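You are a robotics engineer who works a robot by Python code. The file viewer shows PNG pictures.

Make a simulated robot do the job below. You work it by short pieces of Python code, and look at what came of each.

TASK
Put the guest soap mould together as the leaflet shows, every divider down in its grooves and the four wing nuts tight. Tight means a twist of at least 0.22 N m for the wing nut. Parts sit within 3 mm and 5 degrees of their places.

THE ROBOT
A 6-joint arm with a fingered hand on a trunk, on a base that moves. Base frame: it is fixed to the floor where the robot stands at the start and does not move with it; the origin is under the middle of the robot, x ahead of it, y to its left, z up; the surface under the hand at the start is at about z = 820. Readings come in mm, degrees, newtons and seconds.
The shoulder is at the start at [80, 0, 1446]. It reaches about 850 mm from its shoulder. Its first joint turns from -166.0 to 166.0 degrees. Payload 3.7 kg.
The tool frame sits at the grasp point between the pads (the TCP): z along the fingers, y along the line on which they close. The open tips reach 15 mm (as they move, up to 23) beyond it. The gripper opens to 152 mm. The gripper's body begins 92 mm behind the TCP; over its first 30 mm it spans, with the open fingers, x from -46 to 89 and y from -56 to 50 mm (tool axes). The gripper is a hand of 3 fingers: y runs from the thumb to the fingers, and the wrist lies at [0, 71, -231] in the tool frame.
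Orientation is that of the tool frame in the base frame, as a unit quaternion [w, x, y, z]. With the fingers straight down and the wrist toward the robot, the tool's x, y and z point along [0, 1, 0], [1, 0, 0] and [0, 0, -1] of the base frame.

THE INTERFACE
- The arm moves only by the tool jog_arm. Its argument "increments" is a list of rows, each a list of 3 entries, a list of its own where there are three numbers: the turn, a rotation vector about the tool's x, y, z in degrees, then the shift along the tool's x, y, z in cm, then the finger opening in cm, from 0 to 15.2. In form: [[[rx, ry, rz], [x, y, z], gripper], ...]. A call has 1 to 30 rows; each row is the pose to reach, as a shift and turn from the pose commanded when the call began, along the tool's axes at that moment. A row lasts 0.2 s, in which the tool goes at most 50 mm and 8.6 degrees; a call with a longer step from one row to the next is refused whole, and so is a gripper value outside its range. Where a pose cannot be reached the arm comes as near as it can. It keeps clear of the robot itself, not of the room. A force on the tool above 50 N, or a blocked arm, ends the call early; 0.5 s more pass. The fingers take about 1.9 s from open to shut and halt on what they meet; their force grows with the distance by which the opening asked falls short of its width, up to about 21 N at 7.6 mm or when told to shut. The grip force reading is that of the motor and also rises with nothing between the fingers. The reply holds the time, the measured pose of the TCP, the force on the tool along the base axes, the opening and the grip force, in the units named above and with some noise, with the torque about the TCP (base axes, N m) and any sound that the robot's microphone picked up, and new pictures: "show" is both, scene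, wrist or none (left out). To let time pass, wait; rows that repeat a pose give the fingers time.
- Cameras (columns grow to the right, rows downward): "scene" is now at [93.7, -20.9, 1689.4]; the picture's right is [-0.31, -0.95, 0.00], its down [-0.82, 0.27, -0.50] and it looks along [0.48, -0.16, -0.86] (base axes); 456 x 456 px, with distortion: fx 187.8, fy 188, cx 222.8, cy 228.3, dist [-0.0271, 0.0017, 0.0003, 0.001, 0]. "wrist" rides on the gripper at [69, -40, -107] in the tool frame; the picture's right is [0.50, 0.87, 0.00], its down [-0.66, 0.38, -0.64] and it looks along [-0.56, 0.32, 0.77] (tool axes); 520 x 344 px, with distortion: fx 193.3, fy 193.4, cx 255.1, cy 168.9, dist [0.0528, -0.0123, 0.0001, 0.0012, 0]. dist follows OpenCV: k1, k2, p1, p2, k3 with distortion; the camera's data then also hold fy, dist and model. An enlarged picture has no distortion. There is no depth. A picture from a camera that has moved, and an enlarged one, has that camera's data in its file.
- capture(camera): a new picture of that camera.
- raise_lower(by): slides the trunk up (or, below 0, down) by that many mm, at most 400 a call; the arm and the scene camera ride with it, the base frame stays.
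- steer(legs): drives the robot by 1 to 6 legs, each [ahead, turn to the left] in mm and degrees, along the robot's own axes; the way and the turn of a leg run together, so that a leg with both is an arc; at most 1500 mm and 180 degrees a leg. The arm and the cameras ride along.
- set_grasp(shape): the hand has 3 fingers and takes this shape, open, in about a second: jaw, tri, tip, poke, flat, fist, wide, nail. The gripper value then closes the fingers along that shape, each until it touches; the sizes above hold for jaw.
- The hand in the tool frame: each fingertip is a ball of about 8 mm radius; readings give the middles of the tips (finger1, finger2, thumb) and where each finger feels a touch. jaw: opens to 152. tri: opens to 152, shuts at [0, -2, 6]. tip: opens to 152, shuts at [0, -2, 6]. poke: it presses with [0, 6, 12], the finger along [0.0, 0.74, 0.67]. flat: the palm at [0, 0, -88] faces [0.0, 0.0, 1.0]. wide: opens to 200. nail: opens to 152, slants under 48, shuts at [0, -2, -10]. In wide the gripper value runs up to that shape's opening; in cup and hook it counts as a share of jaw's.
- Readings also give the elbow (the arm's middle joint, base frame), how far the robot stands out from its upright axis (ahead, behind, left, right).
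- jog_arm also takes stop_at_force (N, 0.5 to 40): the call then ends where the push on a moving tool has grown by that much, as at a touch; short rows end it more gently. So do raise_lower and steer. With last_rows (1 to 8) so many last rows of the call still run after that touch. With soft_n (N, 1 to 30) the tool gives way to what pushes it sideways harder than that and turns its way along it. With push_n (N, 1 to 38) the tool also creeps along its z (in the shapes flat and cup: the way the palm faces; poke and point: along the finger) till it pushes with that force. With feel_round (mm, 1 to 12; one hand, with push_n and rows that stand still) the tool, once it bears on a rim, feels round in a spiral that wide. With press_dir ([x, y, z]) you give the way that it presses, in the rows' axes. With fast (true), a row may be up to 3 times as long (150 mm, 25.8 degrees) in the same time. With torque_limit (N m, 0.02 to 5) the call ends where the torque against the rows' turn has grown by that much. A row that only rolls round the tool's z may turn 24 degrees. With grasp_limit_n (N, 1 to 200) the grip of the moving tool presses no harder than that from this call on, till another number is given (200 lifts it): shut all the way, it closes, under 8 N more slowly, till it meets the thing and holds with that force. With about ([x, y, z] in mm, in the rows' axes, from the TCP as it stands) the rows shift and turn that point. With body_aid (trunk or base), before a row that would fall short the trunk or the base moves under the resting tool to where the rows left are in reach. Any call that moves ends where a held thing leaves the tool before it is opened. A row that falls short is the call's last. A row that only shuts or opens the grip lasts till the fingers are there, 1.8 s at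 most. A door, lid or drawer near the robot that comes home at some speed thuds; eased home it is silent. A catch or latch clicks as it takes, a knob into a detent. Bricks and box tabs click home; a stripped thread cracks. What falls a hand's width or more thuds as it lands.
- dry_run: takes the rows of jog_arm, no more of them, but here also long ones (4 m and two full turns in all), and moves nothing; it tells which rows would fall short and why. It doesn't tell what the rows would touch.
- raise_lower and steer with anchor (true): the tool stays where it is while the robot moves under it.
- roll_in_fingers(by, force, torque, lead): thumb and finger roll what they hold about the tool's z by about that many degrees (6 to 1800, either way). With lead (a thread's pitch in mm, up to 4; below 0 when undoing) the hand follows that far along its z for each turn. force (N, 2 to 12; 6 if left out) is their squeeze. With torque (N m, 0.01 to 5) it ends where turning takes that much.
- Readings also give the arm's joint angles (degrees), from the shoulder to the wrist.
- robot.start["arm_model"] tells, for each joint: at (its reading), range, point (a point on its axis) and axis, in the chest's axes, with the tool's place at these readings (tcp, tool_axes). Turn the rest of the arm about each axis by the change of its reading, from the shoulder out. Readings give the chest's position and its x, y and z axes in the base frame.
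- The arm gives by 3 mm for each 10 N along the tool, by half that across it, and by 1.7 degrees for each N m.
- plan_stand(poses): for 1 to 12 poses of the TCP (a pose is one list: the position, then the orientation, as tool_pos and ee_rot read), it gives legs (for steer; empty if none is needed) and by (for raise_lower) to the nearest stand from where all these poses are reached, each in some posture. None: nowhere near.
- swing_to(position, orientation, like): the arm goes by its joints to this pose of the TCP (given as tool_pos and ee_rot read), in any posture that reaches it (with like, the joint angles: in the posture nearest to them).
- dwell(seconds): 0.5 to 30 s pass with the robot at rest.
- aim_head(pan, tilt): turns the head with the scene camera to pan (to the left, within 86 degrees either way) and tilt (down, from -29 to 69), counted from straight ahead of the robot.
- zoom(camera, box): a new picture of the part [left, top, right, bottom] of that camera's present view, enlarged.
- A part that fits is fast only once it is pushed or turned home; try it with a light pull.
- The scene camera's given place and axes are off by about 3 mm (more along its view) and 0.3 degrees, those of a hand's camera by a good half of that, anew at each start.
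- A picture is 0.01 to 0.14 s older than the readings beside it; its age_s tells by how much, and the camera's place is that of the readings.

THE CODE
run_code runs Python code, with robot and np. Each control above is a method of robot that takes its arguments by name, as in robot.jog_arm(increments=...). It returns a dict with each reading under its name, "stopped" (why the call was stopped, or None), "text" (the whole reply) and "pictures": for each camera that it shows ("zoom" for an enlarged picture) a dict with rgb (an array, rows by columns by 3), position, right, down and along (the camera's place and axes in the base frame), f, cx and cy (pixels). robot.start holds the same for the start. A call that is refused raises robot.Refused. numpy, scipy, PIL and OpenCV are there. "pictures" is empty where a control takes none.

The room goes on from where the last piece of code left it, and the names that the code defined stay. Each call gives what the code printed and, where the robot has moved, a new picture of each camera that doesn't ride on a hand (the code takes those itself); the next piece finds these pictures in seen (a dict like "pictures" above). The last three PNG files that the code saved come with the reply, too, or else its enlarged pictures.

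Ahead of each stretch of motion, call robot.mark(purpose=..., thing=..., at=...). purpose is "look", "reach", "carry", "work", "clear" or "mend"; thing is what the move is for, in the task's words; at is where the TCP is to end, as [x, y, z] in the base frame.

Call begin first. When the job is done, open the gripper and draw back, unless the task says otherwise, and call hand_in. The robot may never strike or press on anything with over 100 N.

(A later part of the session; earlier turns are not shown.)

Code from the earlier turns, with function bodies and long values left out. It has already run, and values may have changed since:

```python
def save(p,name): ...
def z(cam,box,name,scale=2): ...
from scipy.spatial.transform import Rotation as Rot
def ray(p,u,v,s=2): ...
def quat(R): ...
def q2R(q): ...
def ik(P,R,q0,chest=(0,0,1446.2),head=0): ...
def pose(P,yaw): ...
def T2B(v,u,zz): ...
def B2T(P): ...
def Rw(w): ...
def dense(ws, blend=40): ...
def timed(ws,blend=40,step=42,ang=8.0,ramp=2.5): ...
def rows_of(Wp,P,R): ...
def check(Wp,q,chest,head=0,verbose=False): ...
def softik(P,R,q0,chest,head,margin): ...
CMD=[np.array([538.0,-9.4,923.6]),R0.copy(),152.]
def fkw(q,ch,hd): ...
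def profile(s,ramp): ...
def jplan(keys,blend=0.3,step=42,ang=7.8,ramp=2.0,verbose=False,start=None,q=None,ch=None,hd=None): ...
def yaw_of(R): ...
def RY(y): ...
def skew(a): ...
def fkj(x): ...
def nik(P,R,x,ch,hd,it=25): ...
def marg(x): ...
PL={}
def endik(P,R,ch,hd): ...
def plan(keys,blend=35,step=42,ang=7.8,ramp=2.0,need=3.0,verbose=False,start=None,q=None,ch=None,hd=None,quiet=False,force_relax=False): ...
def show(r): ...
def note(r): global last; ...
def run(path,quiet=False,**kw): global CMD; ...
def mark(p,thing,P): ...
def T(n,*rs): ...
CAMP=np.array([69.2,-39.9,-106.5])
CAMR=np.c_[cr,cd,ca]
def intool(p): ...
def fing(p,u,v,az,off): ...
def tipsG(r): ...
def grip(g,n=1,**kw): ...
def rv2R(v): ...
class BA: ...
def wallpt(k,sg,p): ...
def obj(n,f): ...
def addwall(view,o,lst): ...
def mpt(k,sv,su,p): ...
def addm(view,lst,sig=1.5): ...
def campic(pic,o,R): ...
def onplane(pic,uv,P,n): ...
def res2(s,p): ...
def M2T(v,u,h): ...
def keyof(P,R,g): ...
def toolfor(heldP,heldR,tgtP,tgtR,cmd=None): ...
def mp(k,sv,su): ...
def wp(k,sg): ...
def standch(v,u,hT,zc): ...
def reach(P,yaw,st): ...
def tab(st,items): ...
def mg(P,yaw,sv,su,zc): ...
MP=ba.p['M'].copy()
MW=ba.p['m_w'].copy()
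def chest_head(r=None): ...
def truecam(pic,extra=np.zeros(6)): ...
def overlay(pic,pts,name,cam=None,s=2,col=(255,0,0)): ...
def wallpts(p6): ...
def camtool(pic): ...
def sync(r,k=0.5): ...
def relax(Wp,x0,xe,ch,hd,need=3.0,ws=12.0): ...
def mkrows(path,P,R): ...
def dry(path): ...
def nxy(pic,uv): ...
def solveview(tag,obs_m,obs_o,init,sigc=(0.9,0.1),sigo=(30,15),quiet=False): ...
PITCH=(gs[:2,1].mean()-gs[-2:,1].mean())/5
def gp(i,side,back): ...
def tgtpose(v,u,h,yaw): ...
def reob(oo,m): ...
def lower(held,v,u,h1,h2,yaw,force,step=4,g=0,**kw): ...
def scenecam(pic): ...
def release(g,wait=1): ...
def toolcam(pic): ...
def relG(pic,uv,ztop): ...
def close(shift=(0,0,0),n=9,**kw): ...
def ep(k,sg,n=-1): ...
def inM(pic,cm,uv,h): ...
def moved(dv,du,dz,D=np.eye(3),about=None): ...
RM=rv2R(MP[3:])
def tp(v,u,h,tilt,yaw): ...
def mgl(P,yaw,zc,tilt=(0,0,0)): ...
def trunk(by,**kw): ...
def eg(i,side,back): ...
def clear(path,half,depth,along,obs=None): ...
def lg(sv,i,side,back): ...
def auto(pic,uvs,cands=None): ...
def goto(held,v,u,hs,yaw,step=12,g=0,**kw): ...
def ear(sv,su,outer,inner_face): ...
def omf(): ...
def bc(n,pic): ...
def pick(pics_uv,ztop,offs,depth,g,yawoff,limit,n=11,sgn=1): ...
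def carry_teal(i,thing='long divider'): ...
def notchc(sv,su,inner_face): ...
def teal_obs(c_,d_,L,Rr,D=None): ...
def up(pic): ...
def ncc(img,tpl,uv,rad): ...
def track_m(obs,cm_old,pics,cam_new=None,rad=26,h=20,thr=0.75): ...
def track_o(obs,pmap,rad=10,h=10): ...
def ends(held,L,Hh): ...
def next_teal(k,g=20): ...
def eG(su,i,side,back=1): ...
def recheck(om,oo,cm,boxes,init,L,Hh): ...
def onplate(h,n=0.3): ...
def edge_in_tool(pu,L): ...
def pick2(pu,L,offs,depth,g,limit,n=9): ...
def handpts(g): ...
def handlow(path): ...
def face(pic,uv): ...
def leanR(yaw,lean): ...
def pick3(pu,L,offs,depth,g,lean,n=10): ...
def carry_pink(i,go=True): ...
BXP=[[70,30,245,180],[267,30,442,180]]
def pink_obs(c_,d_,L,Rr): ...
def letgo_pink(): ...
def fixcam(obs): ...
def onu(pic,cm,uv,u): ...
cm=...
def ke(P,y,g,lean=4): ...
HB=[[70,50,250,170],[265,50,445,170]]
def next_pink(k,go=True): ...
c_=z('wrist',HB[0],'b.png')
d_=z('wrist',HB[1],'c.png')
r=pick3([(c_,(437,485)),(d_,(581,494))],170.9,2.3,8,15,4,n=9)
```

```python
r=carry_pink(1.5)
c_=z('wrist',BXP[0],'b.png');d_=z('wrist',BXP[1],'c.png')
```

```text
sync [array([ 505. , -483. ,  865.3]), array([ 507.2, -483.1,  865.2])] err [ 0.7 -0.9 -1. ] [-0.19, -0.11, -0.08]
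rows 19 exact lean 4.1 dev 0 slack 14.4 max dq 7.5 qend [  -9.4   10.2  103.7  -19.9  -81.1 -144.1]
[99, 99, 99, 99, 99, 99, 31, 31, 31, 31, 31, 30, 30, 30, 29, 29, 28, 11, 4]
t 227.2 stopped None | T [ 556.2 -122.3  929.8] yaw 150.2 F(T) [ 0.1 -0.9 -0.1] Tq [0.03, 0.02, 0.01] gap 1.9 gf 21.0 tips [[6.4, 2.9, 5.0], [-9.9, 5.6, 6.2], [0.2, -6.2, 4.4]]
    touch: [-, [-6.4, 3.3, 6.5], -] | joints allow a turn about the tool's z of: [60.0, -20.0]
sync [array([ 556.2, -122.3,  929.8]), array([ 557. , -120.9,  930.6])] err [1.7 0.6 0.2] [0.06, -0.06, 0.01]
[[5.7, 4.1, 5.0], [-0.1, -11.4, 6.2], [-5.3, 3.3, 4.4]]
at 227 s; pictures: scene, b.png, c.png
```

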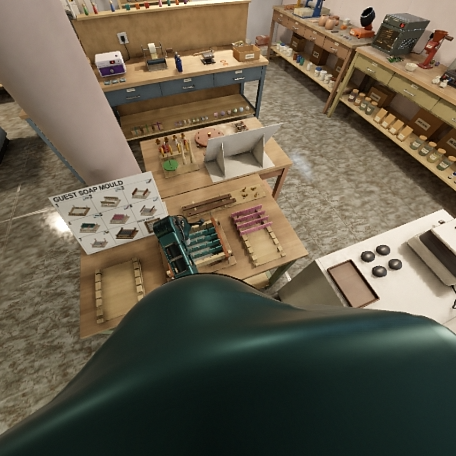

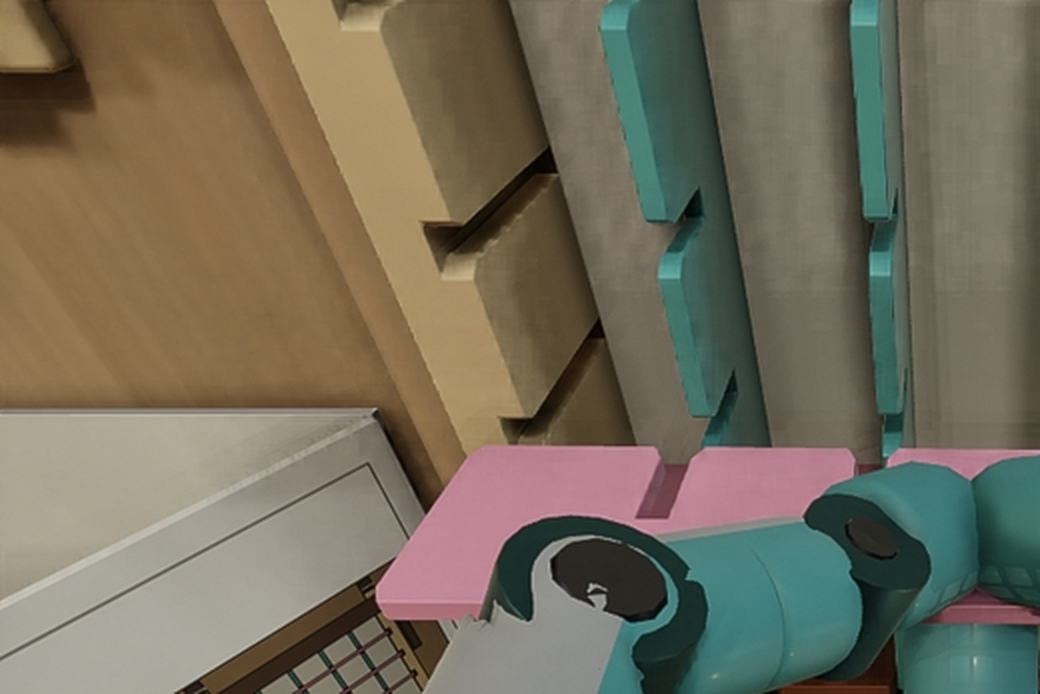

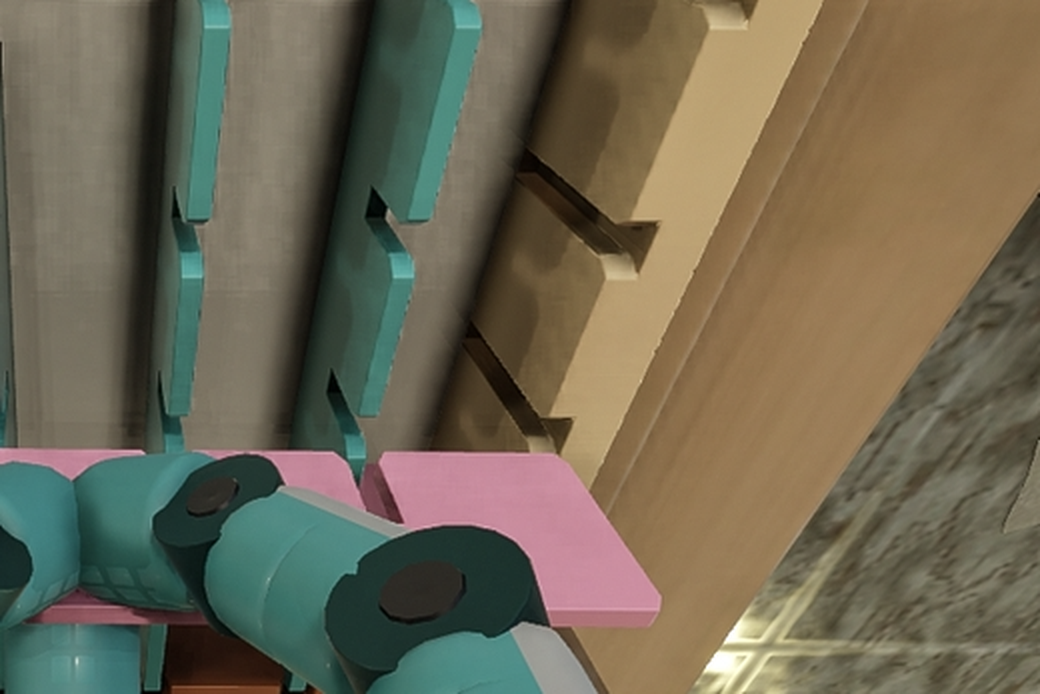

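```python
def pink_fit(i,gl,gr,KL,KR):
    om=[]
    for pic,sv,g in ((c_,1,gl),(d_,-1,gr)):
        for (di,side),uv in zip(((-1,-1),(-1,1),(0,-1),(-2,1)),g):
            if uv: om.append((pic,lg(sv,i+di,side,1),uv))
    held,cm=solveview('pink',om,pink_obs(c_,d_,KL,KR),[0,i*PITCH,93,0,0,-90],sigc=(1.2,0.12));ends(held,87.2,41.3)
    return held,cm
held,cm=pink_fit(1.5,[(420,221),(443,280),(498,417),(342,30)],[(661,221),(636,279),(575,417),(747,29)],
   {'t':(377,603),'tn':(384,618),'e2':(375,589),'e1':(468,456),'b':(487,446),'mo':(655,447),'mi':(704,448)},
   {'t':(659,611),'tn':(651,626),'e2':(661,598),'e1':(568,461),'b':(554,453),'mo':(383,452),'mi':(334,452)})
for pic,a,b in ((c_,(645,220),(658,278)),(c_,(864,218),(869,276)),(d_,(210,221),(203,278)),(d_,(431,220),(414,278))): print(((inM(pic,cm,a,45.5)+inM(pic,cm,b,45.5))/2).round(1))
```

```text
pink cam [-1.01, -0.45, -1.98, 0.02, -0.06, 0.08] 
  obj in mould [3.67, 51.22, 94.87] tilt [-0.24, 0.24, -0.25] sd [0.39, 0.19, 0.22, 0.27, 0.29, 0.21] rms 0.74 bad []
bottom ends [array([90.7, 50.7, 53.2]), array([-83.7,  51.4,  53.9])]
[53.9 17.6 45.5]
[19.6 17.3 45.5]
[-18.2  17.7  45.5]
[-52.5  17.6  45.5]
at 227 s; pictures: none, as the robot has not moved
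```

```python
r=lower(held,0.4,51.4,90.5,58,-90,5,step=4)
c_=z('wrist',[60,50,255,200],'b.png');d_=z('wrist',[257,50,452,200],'c.png')
```

```text
rows 11 exact lean 4.3 dev 0 slack 25.0 max dq 0.8 qend [  -9.3    8.2   98.1  -20.1  -73.6 -141.5]
t 229.7 stopped None | T [ 551.5 -123.1  894.3] yaw 150.3 F(T) [ 1.3 -0.1  0.7] Tq [-0.01, 0.01, 0.05] gap 1.9 gf 21.4 tips [[6.4, 2.9, 5.0], [-9.9, 5.6, 6.2], [0.2, -6.2, 4.4]]
    touch: [-, [-5.3, 2.9, 6.7], -] | joints allow a turn about the tool's z of: [80.0, -20.0]
asked to sink 36.9, sank 35.5
at 230 s; pictures: scene, b.png, c.png
```

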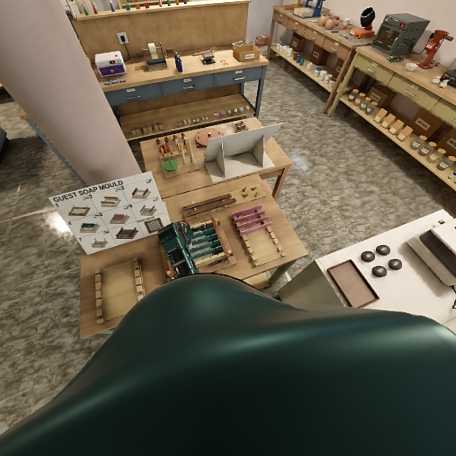

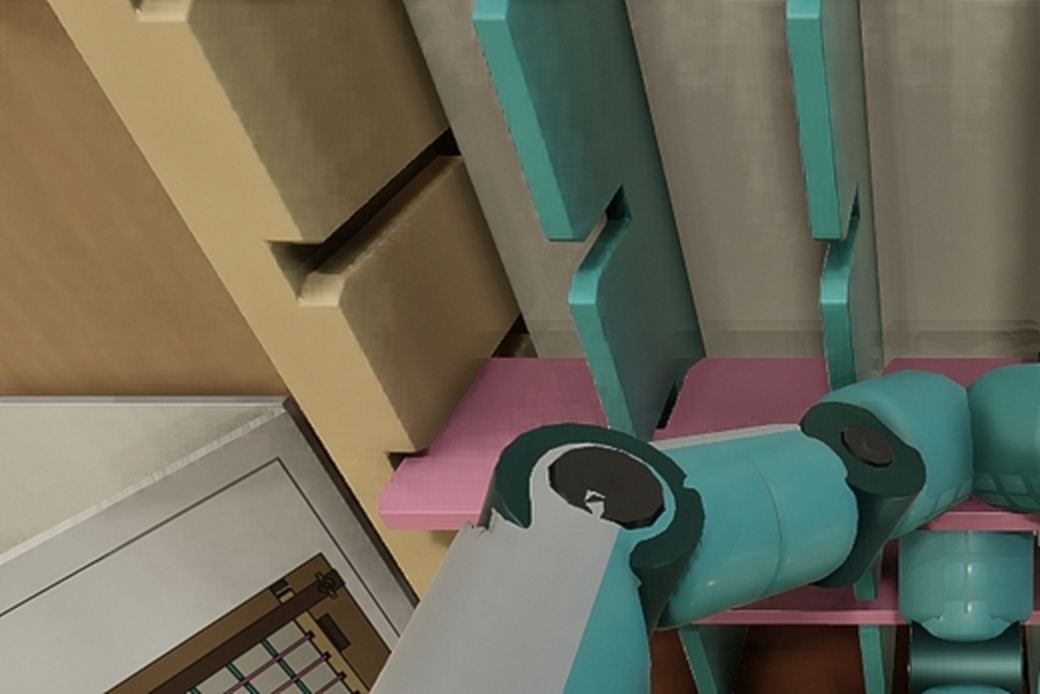

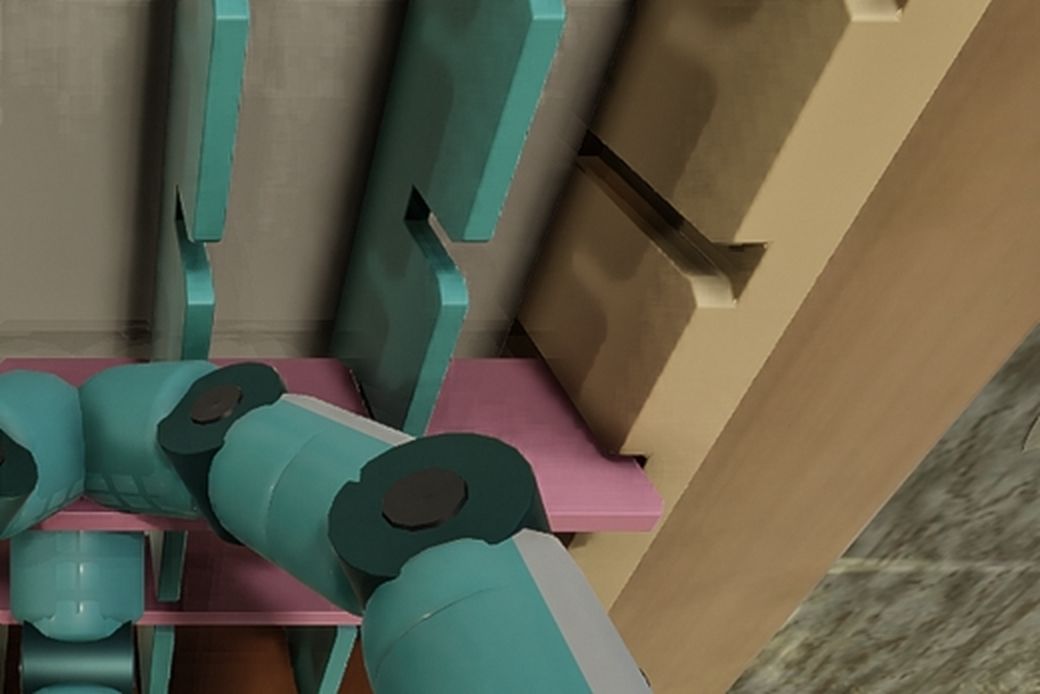

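```python
r=letgo_pink()
c_=z('wrist',[60,50,255,200],'b.png');d_=z('wrist',[257,50,452,200],'c.png')
```

```text
t 230.9 stopped None | T [ 554.2 -122.1  908. ] yaw 150.3 F(T) [-0.2  0.3  0. ] Tq [-0.0, 0.04, 0.0] gap 16.9 gf 0.1 tips [[14.1, 8.1, 5.9], [-13.6, 7.7, 5.6], [0.2, -16.6, 6.3]]
    joints allow a turn about the tool's z of: [70.0, -20.0]
at 231 s; pictures: scene, b.png, c.png
```

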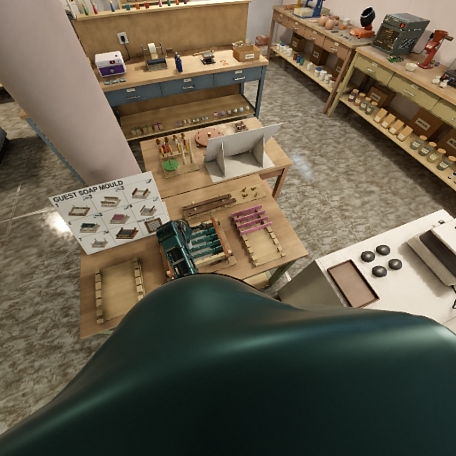

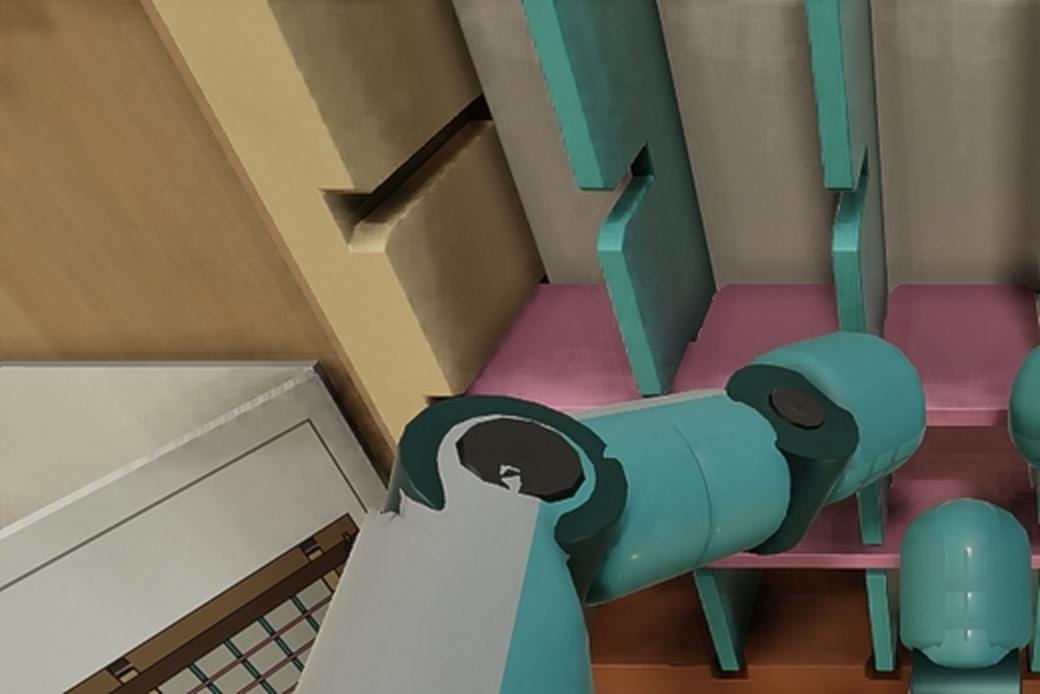

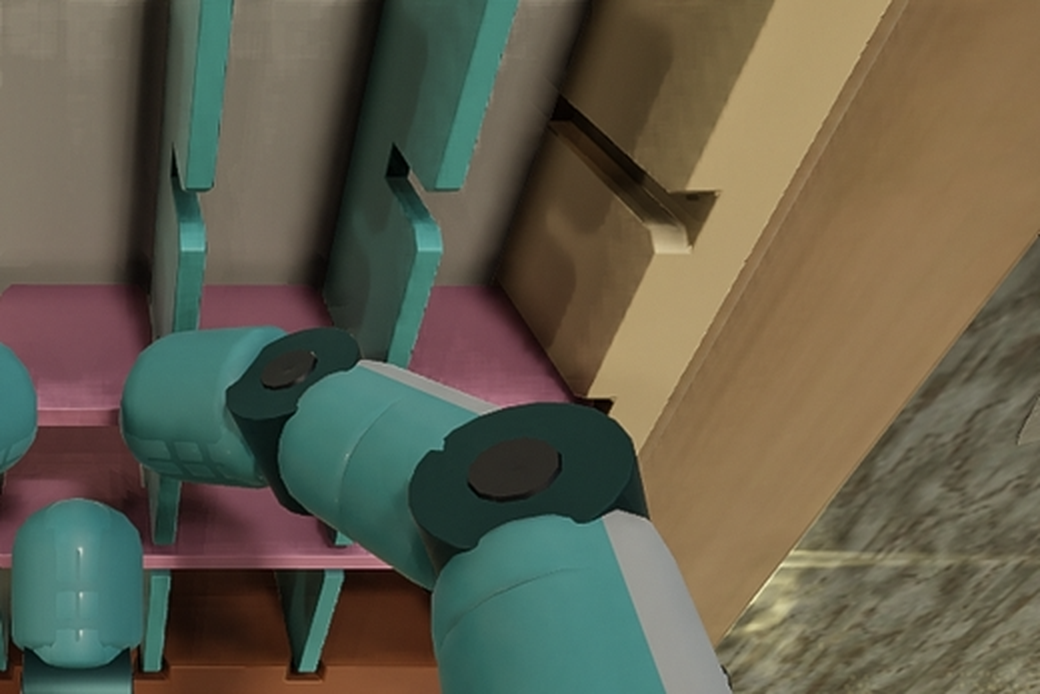

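```python
def next_pink(k,drop=0,go=True):
    v=467.4+38.1*k;Tn=B2T(CMD[0]);y=keyof(*CMD)[1]
    mark('reach','cross divider',T2B(v,-482.4,867))
    if drop: ks=[ke(T2B(Tn[0],Tn[1]-14,926),y-3,15),ke(T2B(v,-482.4,899+drop),60.2,15)];bl=[14]
    else: ks=[ke(T2B(Tn[0],Tn[1]-14,926),y-3,15),ke(T2B(v,-482.4,926),60.2,15),ke(T2B(v,-482.4,899),60.2,15)];bl=[14,22]
    path=plan(ks,blend=bl);print(handlow(path))
    if go and dry(path):
        r=run(path,show='wrist' if not drop else 'none')
        if drop:
            r=trunk(-drop);r['pictures']=robot.capture(camera='wrist')['pictures']
        sync(r,0.7);return r
def mgR(P,R,zc):
    ch,hd=chest_head();ch[2]=zc;x,e=endik(T2B(*P),R,ch,hd)
    return (int(marg(x)),int(x[2])) if e<0.5 else 'far'
for zc in (1370,1340,1310,1280,1250,1220):
    print(zc,[mgR((467.4+38.1*k,-482.4,865),leanR(60,4),zc) for k in (2,3,4,5)],[mgR((555,-173+u,950),leanR(150,4),zc) for u in (17,-17,-51,-85)])
```

```text
1370 [(27, 56), (33, 37), 'far', 'far'] [(19, 113), (14, 113), (10, 113), (6, 111)]
1340 [(21, 63), (26, 47), 'far', 'far'] [(15, 117), (13, 117), (9, 116), (5, 114)]
1310 [(17, 68), (21, 54), (29, 31), 'far'] [(9, 120), (10, 120), (8, 119), (4, 117)]
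1280 [(12, 73), (16, 60), (22, 41), 'far'] [(4, 122), (5, 122), (6, 121), (4, 119)]
1250 [(8, 76), (12, 64), (17, 47), 'far'] [(-1, 124), (0, 123), (0, 123), (1, 121)]
1220 [(4, 79), (8, 67), (13, 51), (14, 16)] [(-6, 125), (-5, 124), (-4, 124), (-3, 122)]
at 231 s; pictures: none, as the robot has not moved
```

```python
r=next_pink(2,drop=110)
save(r['pictures']['wrist'],'a.png');c_=z('wrist',HB[0],'b.png');d_=z('wrist',HB[1],'c.png')
```

```text
rows 14 exact lean 4.2 dev 0 slack 9.1 max dq 5.7 qend [  31.5   38.6   74.   -38.9 -102.9 -104.6]
[899, 913, 921, 928, 935, 942, 950, 957, 964, 971, 979, 986, 991, 993]
t 234.5 stopped None | T [ 542.4 -484.6 1010.3] yaw 60.3 F(T) [-0.1  0.1  0.1] Tq [0.04, 0.02, 0.0] gap 17.0 gf 0.0 tips [[14.1, 8.1, 5.9], [-13.6, 7.7, 5.6], [0.2, -16.6, 6.3]]
    joints allow a turn about the tool's z of: [20.0, -70.0]
t 236.3 stopped None | T [ 542.9 -484.8  899.8] yaw 60.4 F(T) [ 0.1  0.  -0.6] Tq [-0.03, 0.01, 0.0] gap 17.0 gf 0.1 tips [[14.1, 8.1, 5.9], [-13.6, 7.7, 5.6], [0.2, -16.6, 6.3]]
chest 1418.4 -> 1309.7
sync [array([ 542.9, -484.8,  899.8]), array([ 545.3, -484.3,  900. ])] err [ 0.5 -2.1  0.9] [0.37, 0.08, 0.17]
at 236 s; pictures: scene, a.png, b.png, c.png
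```

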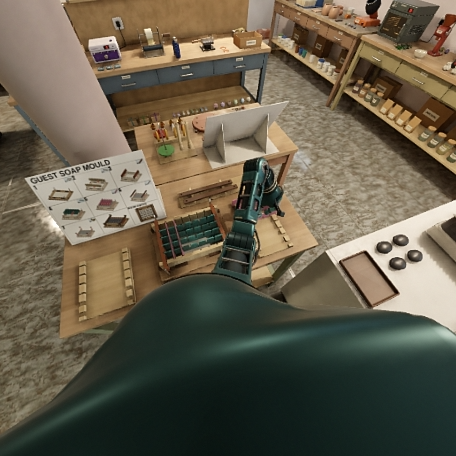

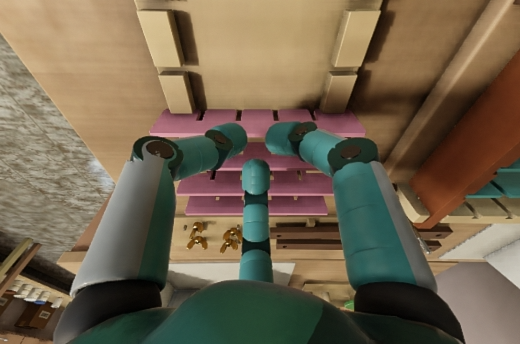

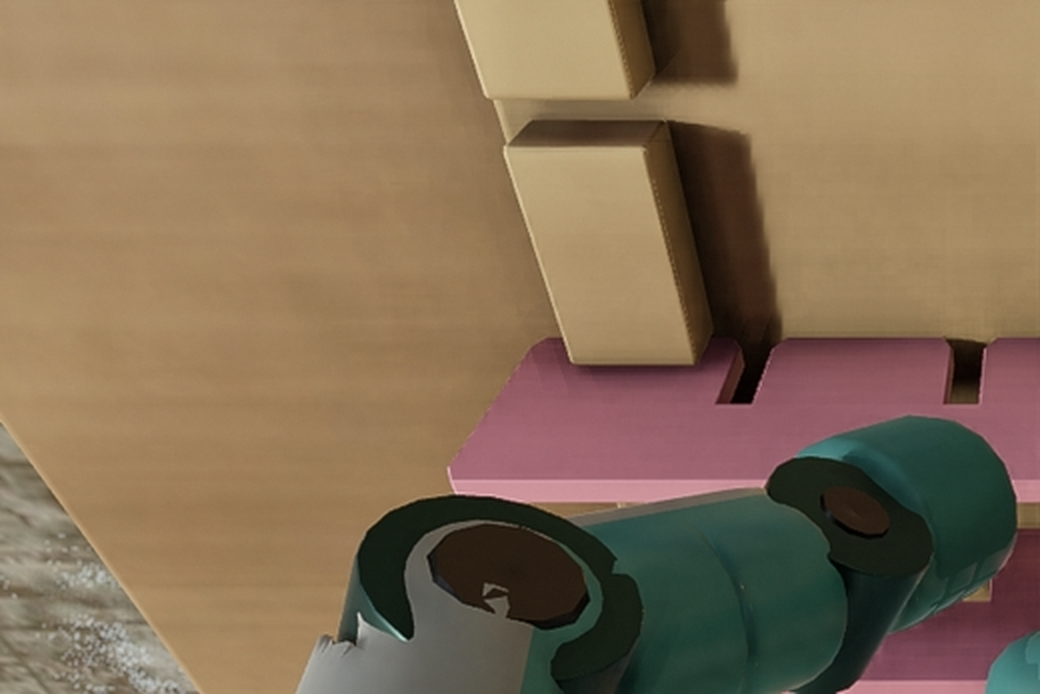

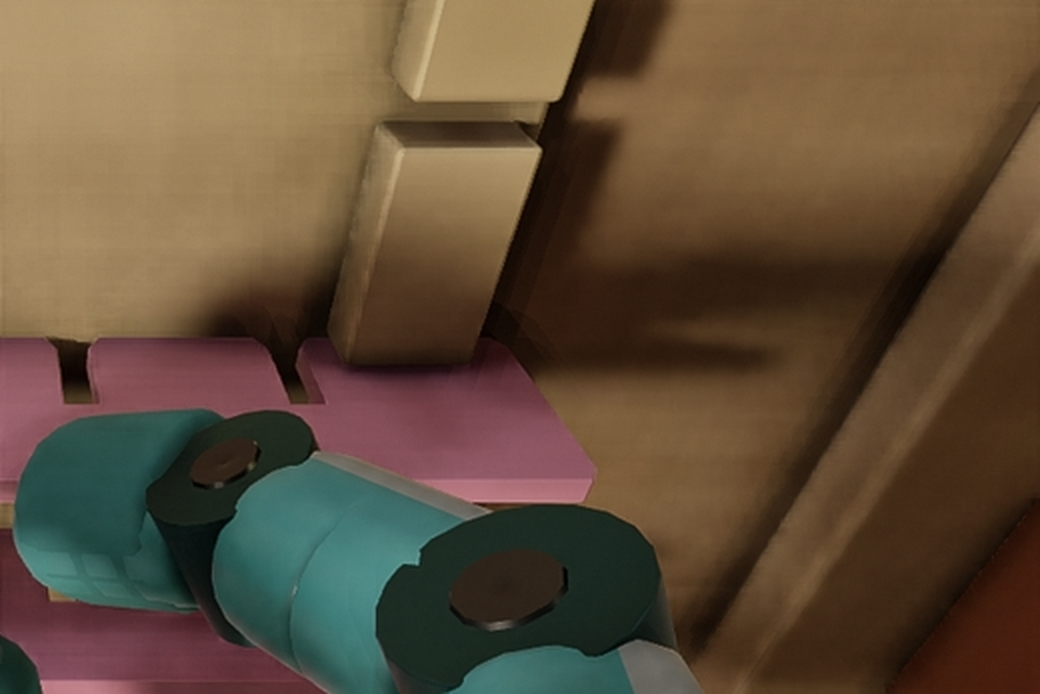

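```python
def gripok(r):
    t=tipsG(r);return (not r['stopped']) and -13.3<t[1,1]<-10.6 and r['grip_force']>12 and abs(t[0,1]-t[2,1])<2.5
r=pick3([(c_,(449,479)),(d_,(594,479))],170.9,2.3,8,15,4,n=9)
if gripok(r):
    path=carry_pink(0.5,False)
    if PL['slack']>=0 and PL['lean']<6 and dry(path):
        r=run(path,show='wrist');sync(r);print(tipsG(r).round(1).tolist())
        c_=z('wrist',BXP[0],'b.png');d_=z('wrist',BXP[1],'c.png')
```

```text
edge [ 1.7  0.3 32. ] dyaw 0.06 goal [ 543.5 -482.   865.7]
rows 5 exact lean 4.0 dev 0 slack 9.6 max dq 1.4 qend [  31.3   37.    69.4  -38.1  -98.1 -100.6]
t 238.2 stopped None | T [ 542.7 -481.6  866.7] yaw 60.4 F(T) [ 0.3 -0.4 -0.7] Tq [-0.0, 0.01, 0.02] gap 17.0 gf 0.0 tips [[14.1, 8.1, 5.9], [-13.6, 7.7, 5.6], [0.2, -16.6, 6.3]]
    joints allow a turn about the tool's z of: [40.0, -70.0]
t 240.6 stopped None | T [ 542.8 -481.7  866.5] yaw 60.4 F(T) [-0.6  0.   0.2] Tq [0.01, 0.04, -0.02] gap 4.8 gf 20.9 tips [[5.6, 2.9, 5.2], [-10.2, 5.6, 5.1], [0.7, -7.6, 3.6]]
    mean force: [0.0, 0.17, 0.11] | touch: [-, [-6.0, 2.3, 5.6], [-0.5, -2.3, 5.3]] | joints allow a turn about the tool's z of: [40.0, -70.0]
[[5.3114736709748716, 3.399742261192857, 5.2], [-0.25025773880714386, -11.633459118601273, 5.1], [-6.231793068761734, 4.406217782649106, 3.6]]
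sync [array([ 542.8, -481.7,  866.5]), array([ 543.3, -482.2,  867.6])] err [-0.5  0.1  1.3] [-0.31, -0.07, -0.02]
rows 19 exact lean 4.0 dev 0 slack 1.6 max dq 6.1 qend [  -4.    18.2  118.3  -17.  -101.2 -155.4]
[99, 99, 99, 99, 99, 99, 99, 31, 31, 31, 31, 30, 30, 30, 29, 29, 28, 11, 4]
t 244.7 stopped None | T [ 554.2 -156.7  930.3] yaw 150.0 F(T) [ 0.5  0.2 -0.7] Tq [0.0, 0.0, -0.03] gap 4.6 gf 20.8 tips [[5.6, 2.9, 5.2], [-10.2, 5.6, 5.1], [0.7, -7.6, 3.6]]
    touch: [-, [-5.8, 2.7, 4.8], -] | joints allow a turn about the tool's z of: [30.0, -20.0]
sync [array([ 554.2, -156.7,  930.3]), array([ 555.8, -155.6,  930.5])] err [-0.   0.1  0.4] [-0.13, -0.12, -0.28]
[[5.3, 3.4, 5.2], [-0.3, -11.6, 5.1], [-6.2, 4.4, 3.6]]
at 245 s; pictures: scene, b.png, c.png
```

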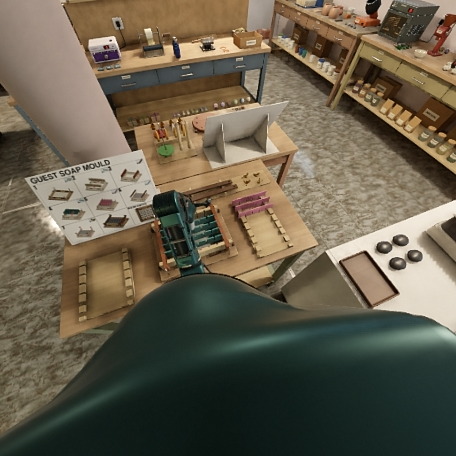

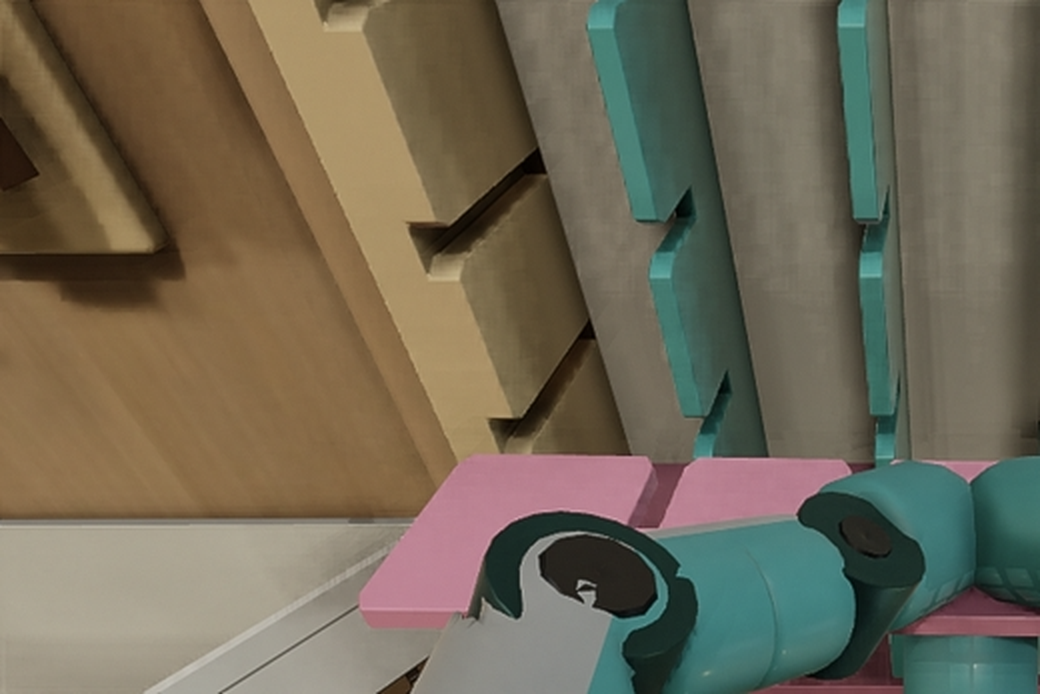

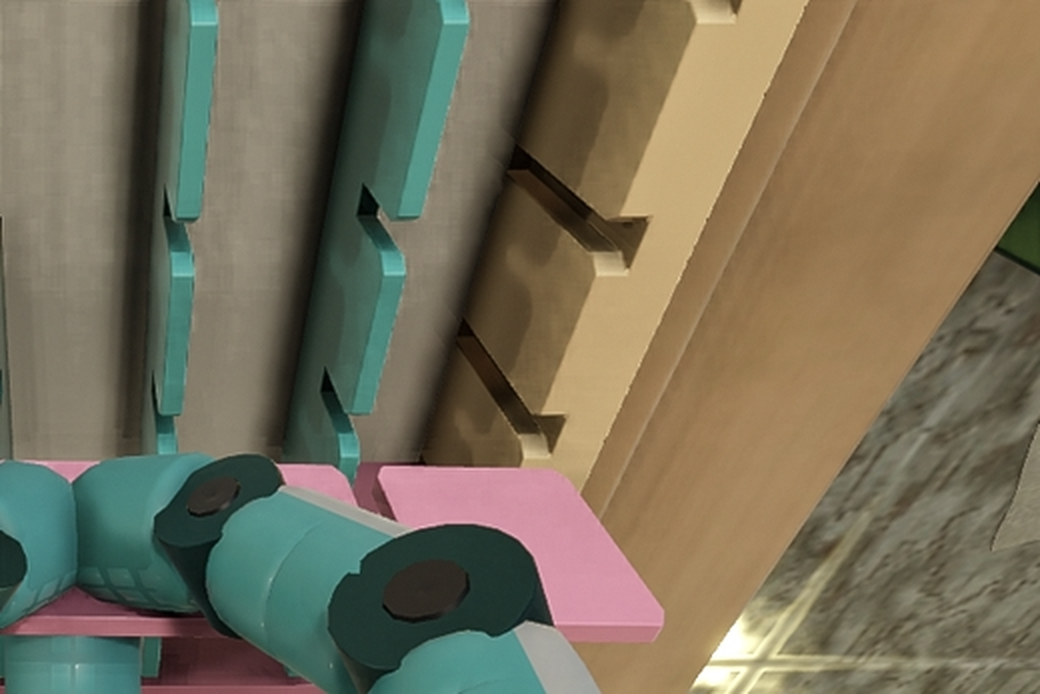

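```python
held,cm=pink_fit(0.5,[(405,222),(429,281),(487,418),(325,32)],[(651,215),(626,274),(567,414),(735,23)],
   {'t':(361,611),'tn':(369,627),'e2':(359,598),'e1':(457,464),'b':(476,455),'mo':(645,457),'mi':(696,459)},
   {'t':(662,625),'tn':(654,641),'e2':(663,613),'e1':(566,474),'b':(549,467),'mo':(381,466),'mi':(335,465)})
```

```text
pink cam [-0.41, 0.13, -1.01, -0.02, -0.04, 0.08] 
  obj in mould [2.04, 17.54, 97.18] tilt [0.87, -0.16, -1.2] sd [0.4, 0.18, 0.22, 0.26, 0.28, 0.21] rms 0.85 bad []
bottom ends [array([89.3, 16.3, 56.1]), array([-85. ,  20. ,  55.7])]
at 245 s; pictures: none, as the robot has not moved
```

```python
def seat_pink(i,held,cm):
    Rt=cm[1]@(CAMR@rv2R(MW[3:])).T;tcp=cm[0]-Rt@(CAMP+CAMR@MW[:3]);depth=held[0][2]-tcp[2]+6;print('depth %.1f'%depth)
    r=lower(held,0.4,i*PITCH+0.45,90.5,46+2.8+depth,-90,5,step=4)
    if not r['stopped'] and np.linalg.norm(r['wrist_force'])<3.5: r=letgo_pink()
    return r
r=seat_pink(0.5,held,cm)
c_=z('wrist',[60,50,255,200],'b.png');d_=z('wrist',[257,50,452,200],'c.png')
```

```text
depth 9.9
rows 11 exact lean 3.7 dev 0 slack 11.1 max dq 0.8 qend [  -4.4   14.2  114.5  -17.1  -93.6 -154.2]
t 247.2 stopped None | T [ 553.3 -157.1  891.1] yaw 150.9 F(T) [1.4 0.  0.8] Tq [-0.01, -0.0, 0.03] gap 4.6 gf 20.5 tips [[4.8, 2.4, 4.4], [-10.2, 5.6, 5.1], [-0.3, -6.4, 3.6]]
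    touch: [-, [-5.7, 3.0, 5.0], -] | joints allow a turn about the tool's z of: [50.0, -20.0]
asked to sink 38.5, sank 39.2
t 248.3 stopped None | T [ 553.  -157.1  905.2] yaw 151.4 F(T) [ 0.6 -0.1  0.7] Tq [0.0, -0.02, -0.01] gap 15.7 gf 0.1 tips [[14.9, 8.6, 7.0], [-13.1, 8.7, 6.5], [0.7, -17.0, 6.4]]
    joints allow a turn about the tool's z of: [40.0, -20.0]
at 248 s; pictures: scene, b.png, c.png
```

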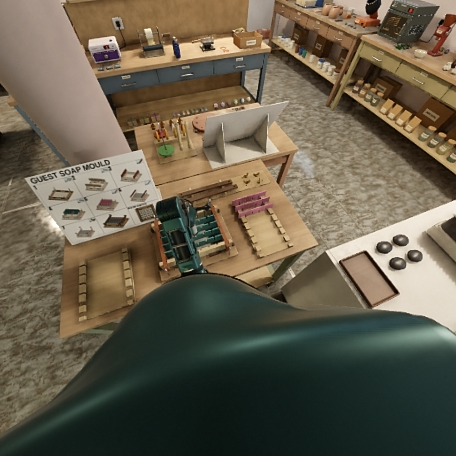

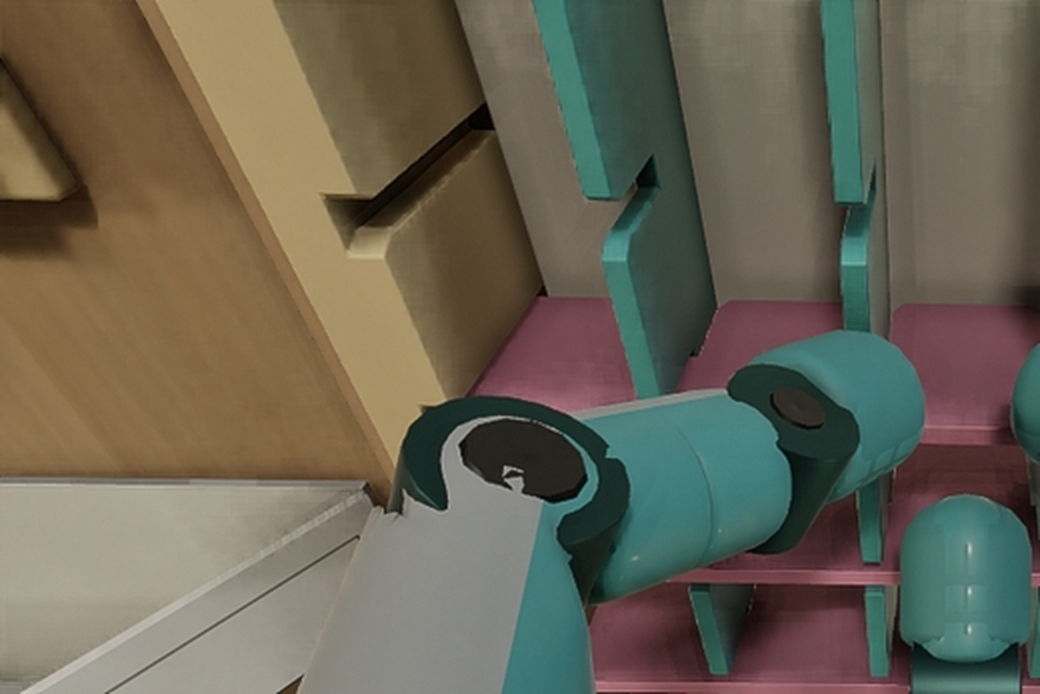

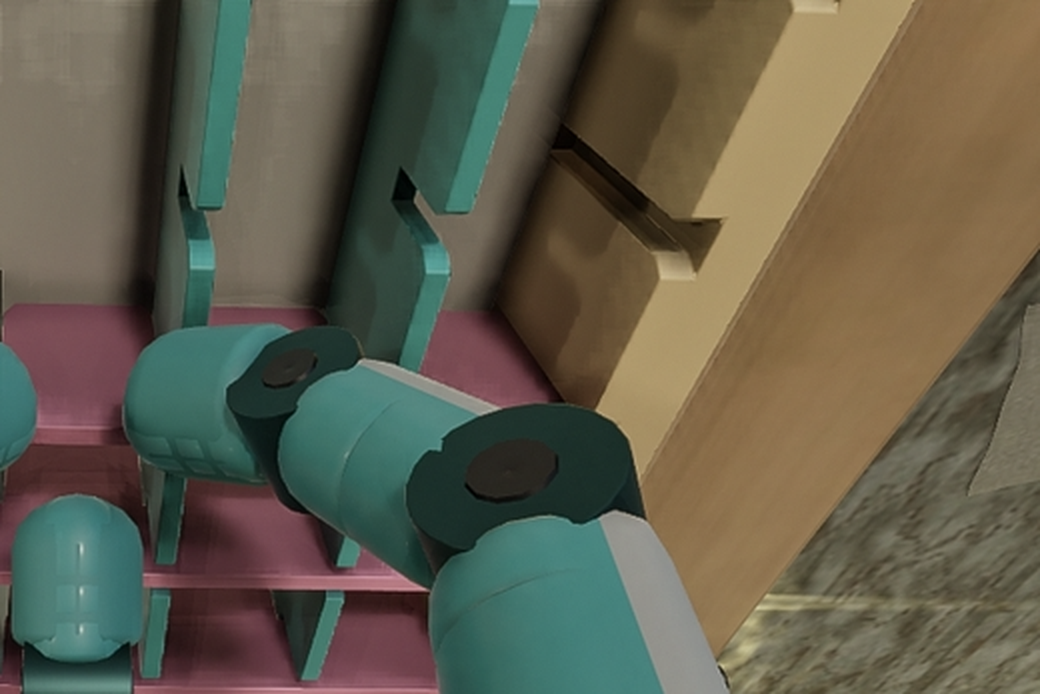

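```python
r=next_pink(3)
save(r['pictures']['wrist'],'a.png');c_=z('wrist',HB[0],'b.png');d_=z('wrist',HB[1],'c.png')
```

```text
rows 15 exact lean 4.0 dev 0 slack 8.3 max dq 8.0 qend [ 29.1  44.9  61.1 -38.5 -99.3 -98.6]
[898, 910, 910, 910, 910, 910, 910, 910, 910, 910, 910, 910, 909, 893, 883]
t 251.9 stopped None | T [ 582.3 -482.6  898.1] yaw 60.2 F(T) [ 0.   0.  -0.4] Tq [0.0, -0.03, -0.03] gap 15.0 gf 0.1 tips [[13.3, 8.0, 5.7], [-13.0, 8.3, 5.9], [0.3, -16.4, 5.4]]
    joints allow a turn about the tool's z of: [40.0, -70.0]
sync [array([ 582.3, -482.6,  898.1]), array([ 583.4, -482.2,  898.1])] err [ 1.2  0.  -0.9] [0.07, 0.21, -0.01]
at 252 s; pictures: scene, a.png, b.png, c.png
```

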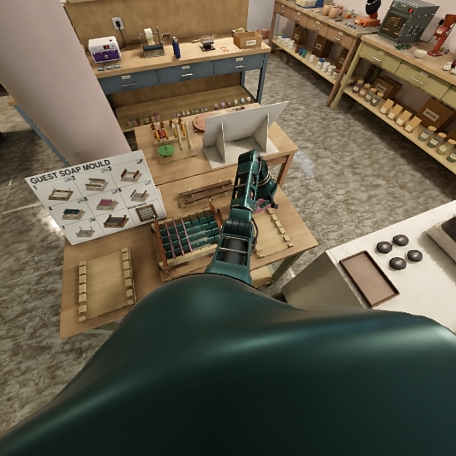

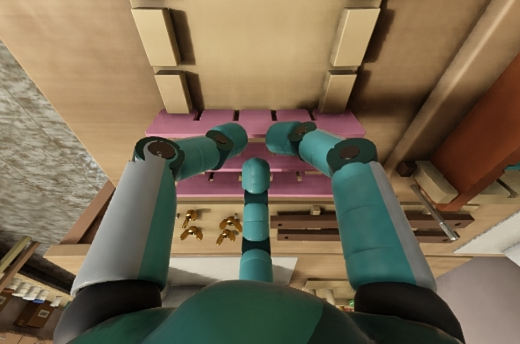

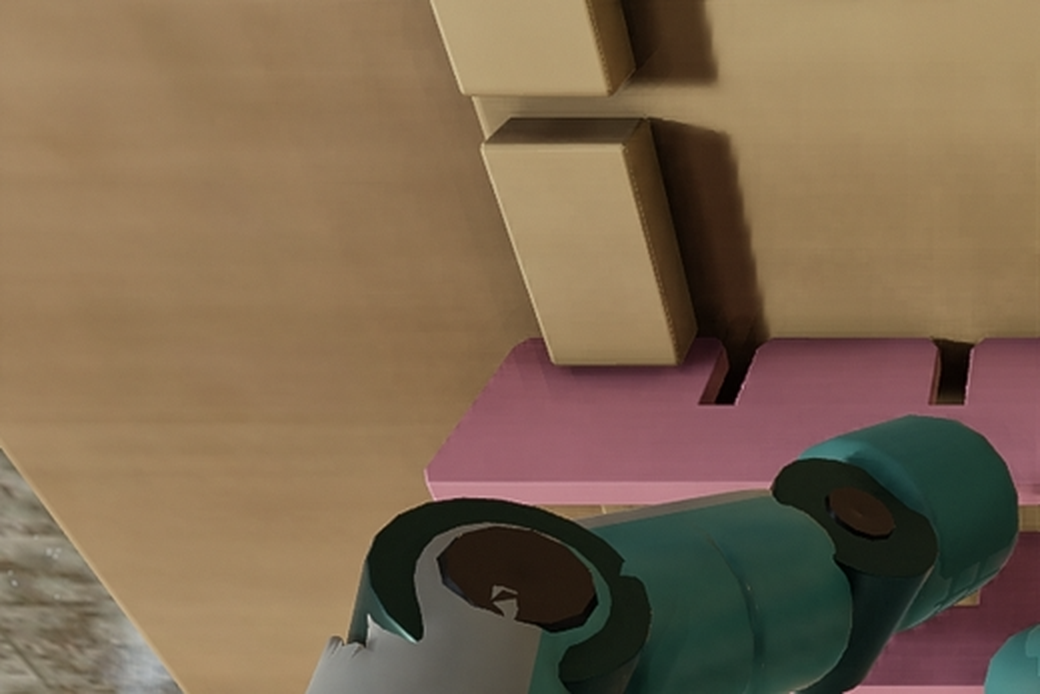

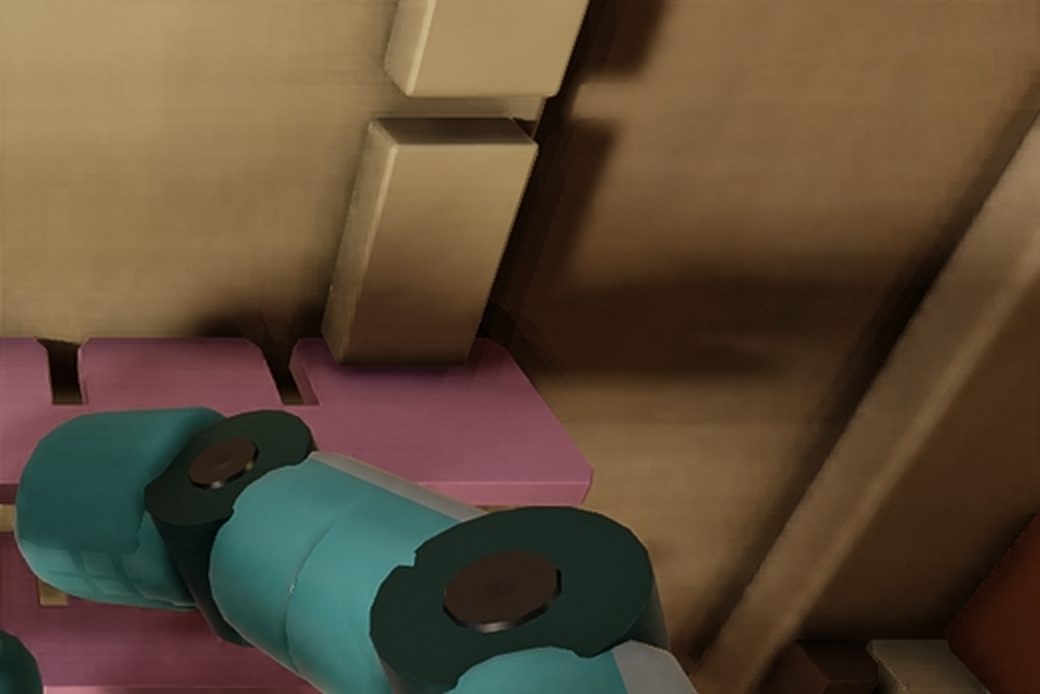

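```python
def do_pink(pu,i):
    global c_,d_
    r=pick3(pu,170.9,2.3,8,15,4,n=9)
    if gripok(r):
        path=carry_pink(i,False)
        if PL['slack']>=0 and PL['lean']<6 and dry(path):
            r=run(path,show='wrist');sync(r);print(tipsG(r).round(1).tolist())
            c_=z('wrist',BXP[0],'b.png');d_=z('wrist',BXP[1],'c.png')
    return r
r=do_pink([(c_,(426,481)),(d_,(591,482))],-0.5)
```

```text
edge [-0.   1.3 29.6] dyaw 0.01 goal [ 580.9 -482.4  866.7]
rows 5 exact lean 4.0 dev 0 slack 13.3 max dq 1.6 qend [ 29.2  44.1  55.8 -38.  -94.4 -94.8]
t 253.6 stopped None | T [ 579.6 -485.1  866.5] yaw 60.3 F(T) [ 0.3 -0.8  0.1] Tq [0.02, 0.0, -0.02] gap 15.0 gf 0.1 tips [[13.3, 8.0, 5.7], [-13.0, 8.3, 5.9], [0.3, -16.4, 5.4]]
    joints allow a turn about the tool's z of: [40.0, -70.0]
t 255.8 stopped None | T [ 579.7 -485.1  866.6] yaw 60.4 F(T) [-0.1 -0.2  0. ] Tq [-0.03, -0.01, 0.0] gap 2.9 gf 21.5 tips [[5.8, 3.4, 4.7], [-10.4, 5.6, 5.3], [0.2, -5.3, 4.8]]
    mean force: [-0.09, -0.04, 0.05] | touch: [-, [-5.4, 3.0, 5.9], [-1.5, -2.3, 5.0]] | joints allow a turn about the tool's z of: [40.0, -70.0]
[[5.844486372867092, 3.3229473419497446, 4.7], [-0.3502577388071444, -11.806664199358162, 5.3], [-4.489934640057525, 2.823205080756887, 4.8]]
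sync [array([ 579.7, -485.1,  866.6]), array([ 581.1, -483.8,  867. ])] err [-0.6 -2.1  0.1] [-0.14, -0.21, 0.09]
rows 19 exact lean 4.1 dev 0 slack 4.7 max dq 7.2 qend [   1.6   18.3  118.2  -13.6 -100.2 -159.2]
[99, 99, 99, 99, 99, 99, 99, 31, 31, 31, 31, 30, 30, 30, 29, 29, 27, 11, 4]
t 260.0 stopped None | T [ 555.2 -188.7  929.7] yaw 150.2 F(T) [-0.3  0.3  0.1] Tq [-0.0, 0.01, 0.0] gap 2.9 gf 21.5 tips [[5.8, 3.4, 4.7], [-10.4, 5.6, 5.3], [0.2, -5.3, 4.8]]
    touch: [-, [-5.6, 3.2, 5.0], -] | joints allow a turn about the tool's z of: [40.0, -10.0]
sync [array([ 555.2, -188.7,  929.7]), array([ 556.1, -188.6,  929.6])] err [ 0.5  1.5 -0.3] [0.09, -0.04, 0.02]
[[5.8, 3.3, 4.7], [-0.4, -11.8, 5.3], [-4.5, 2.8, 4.8]]
at 260 s; pictures: scene, b.png, c.png
```

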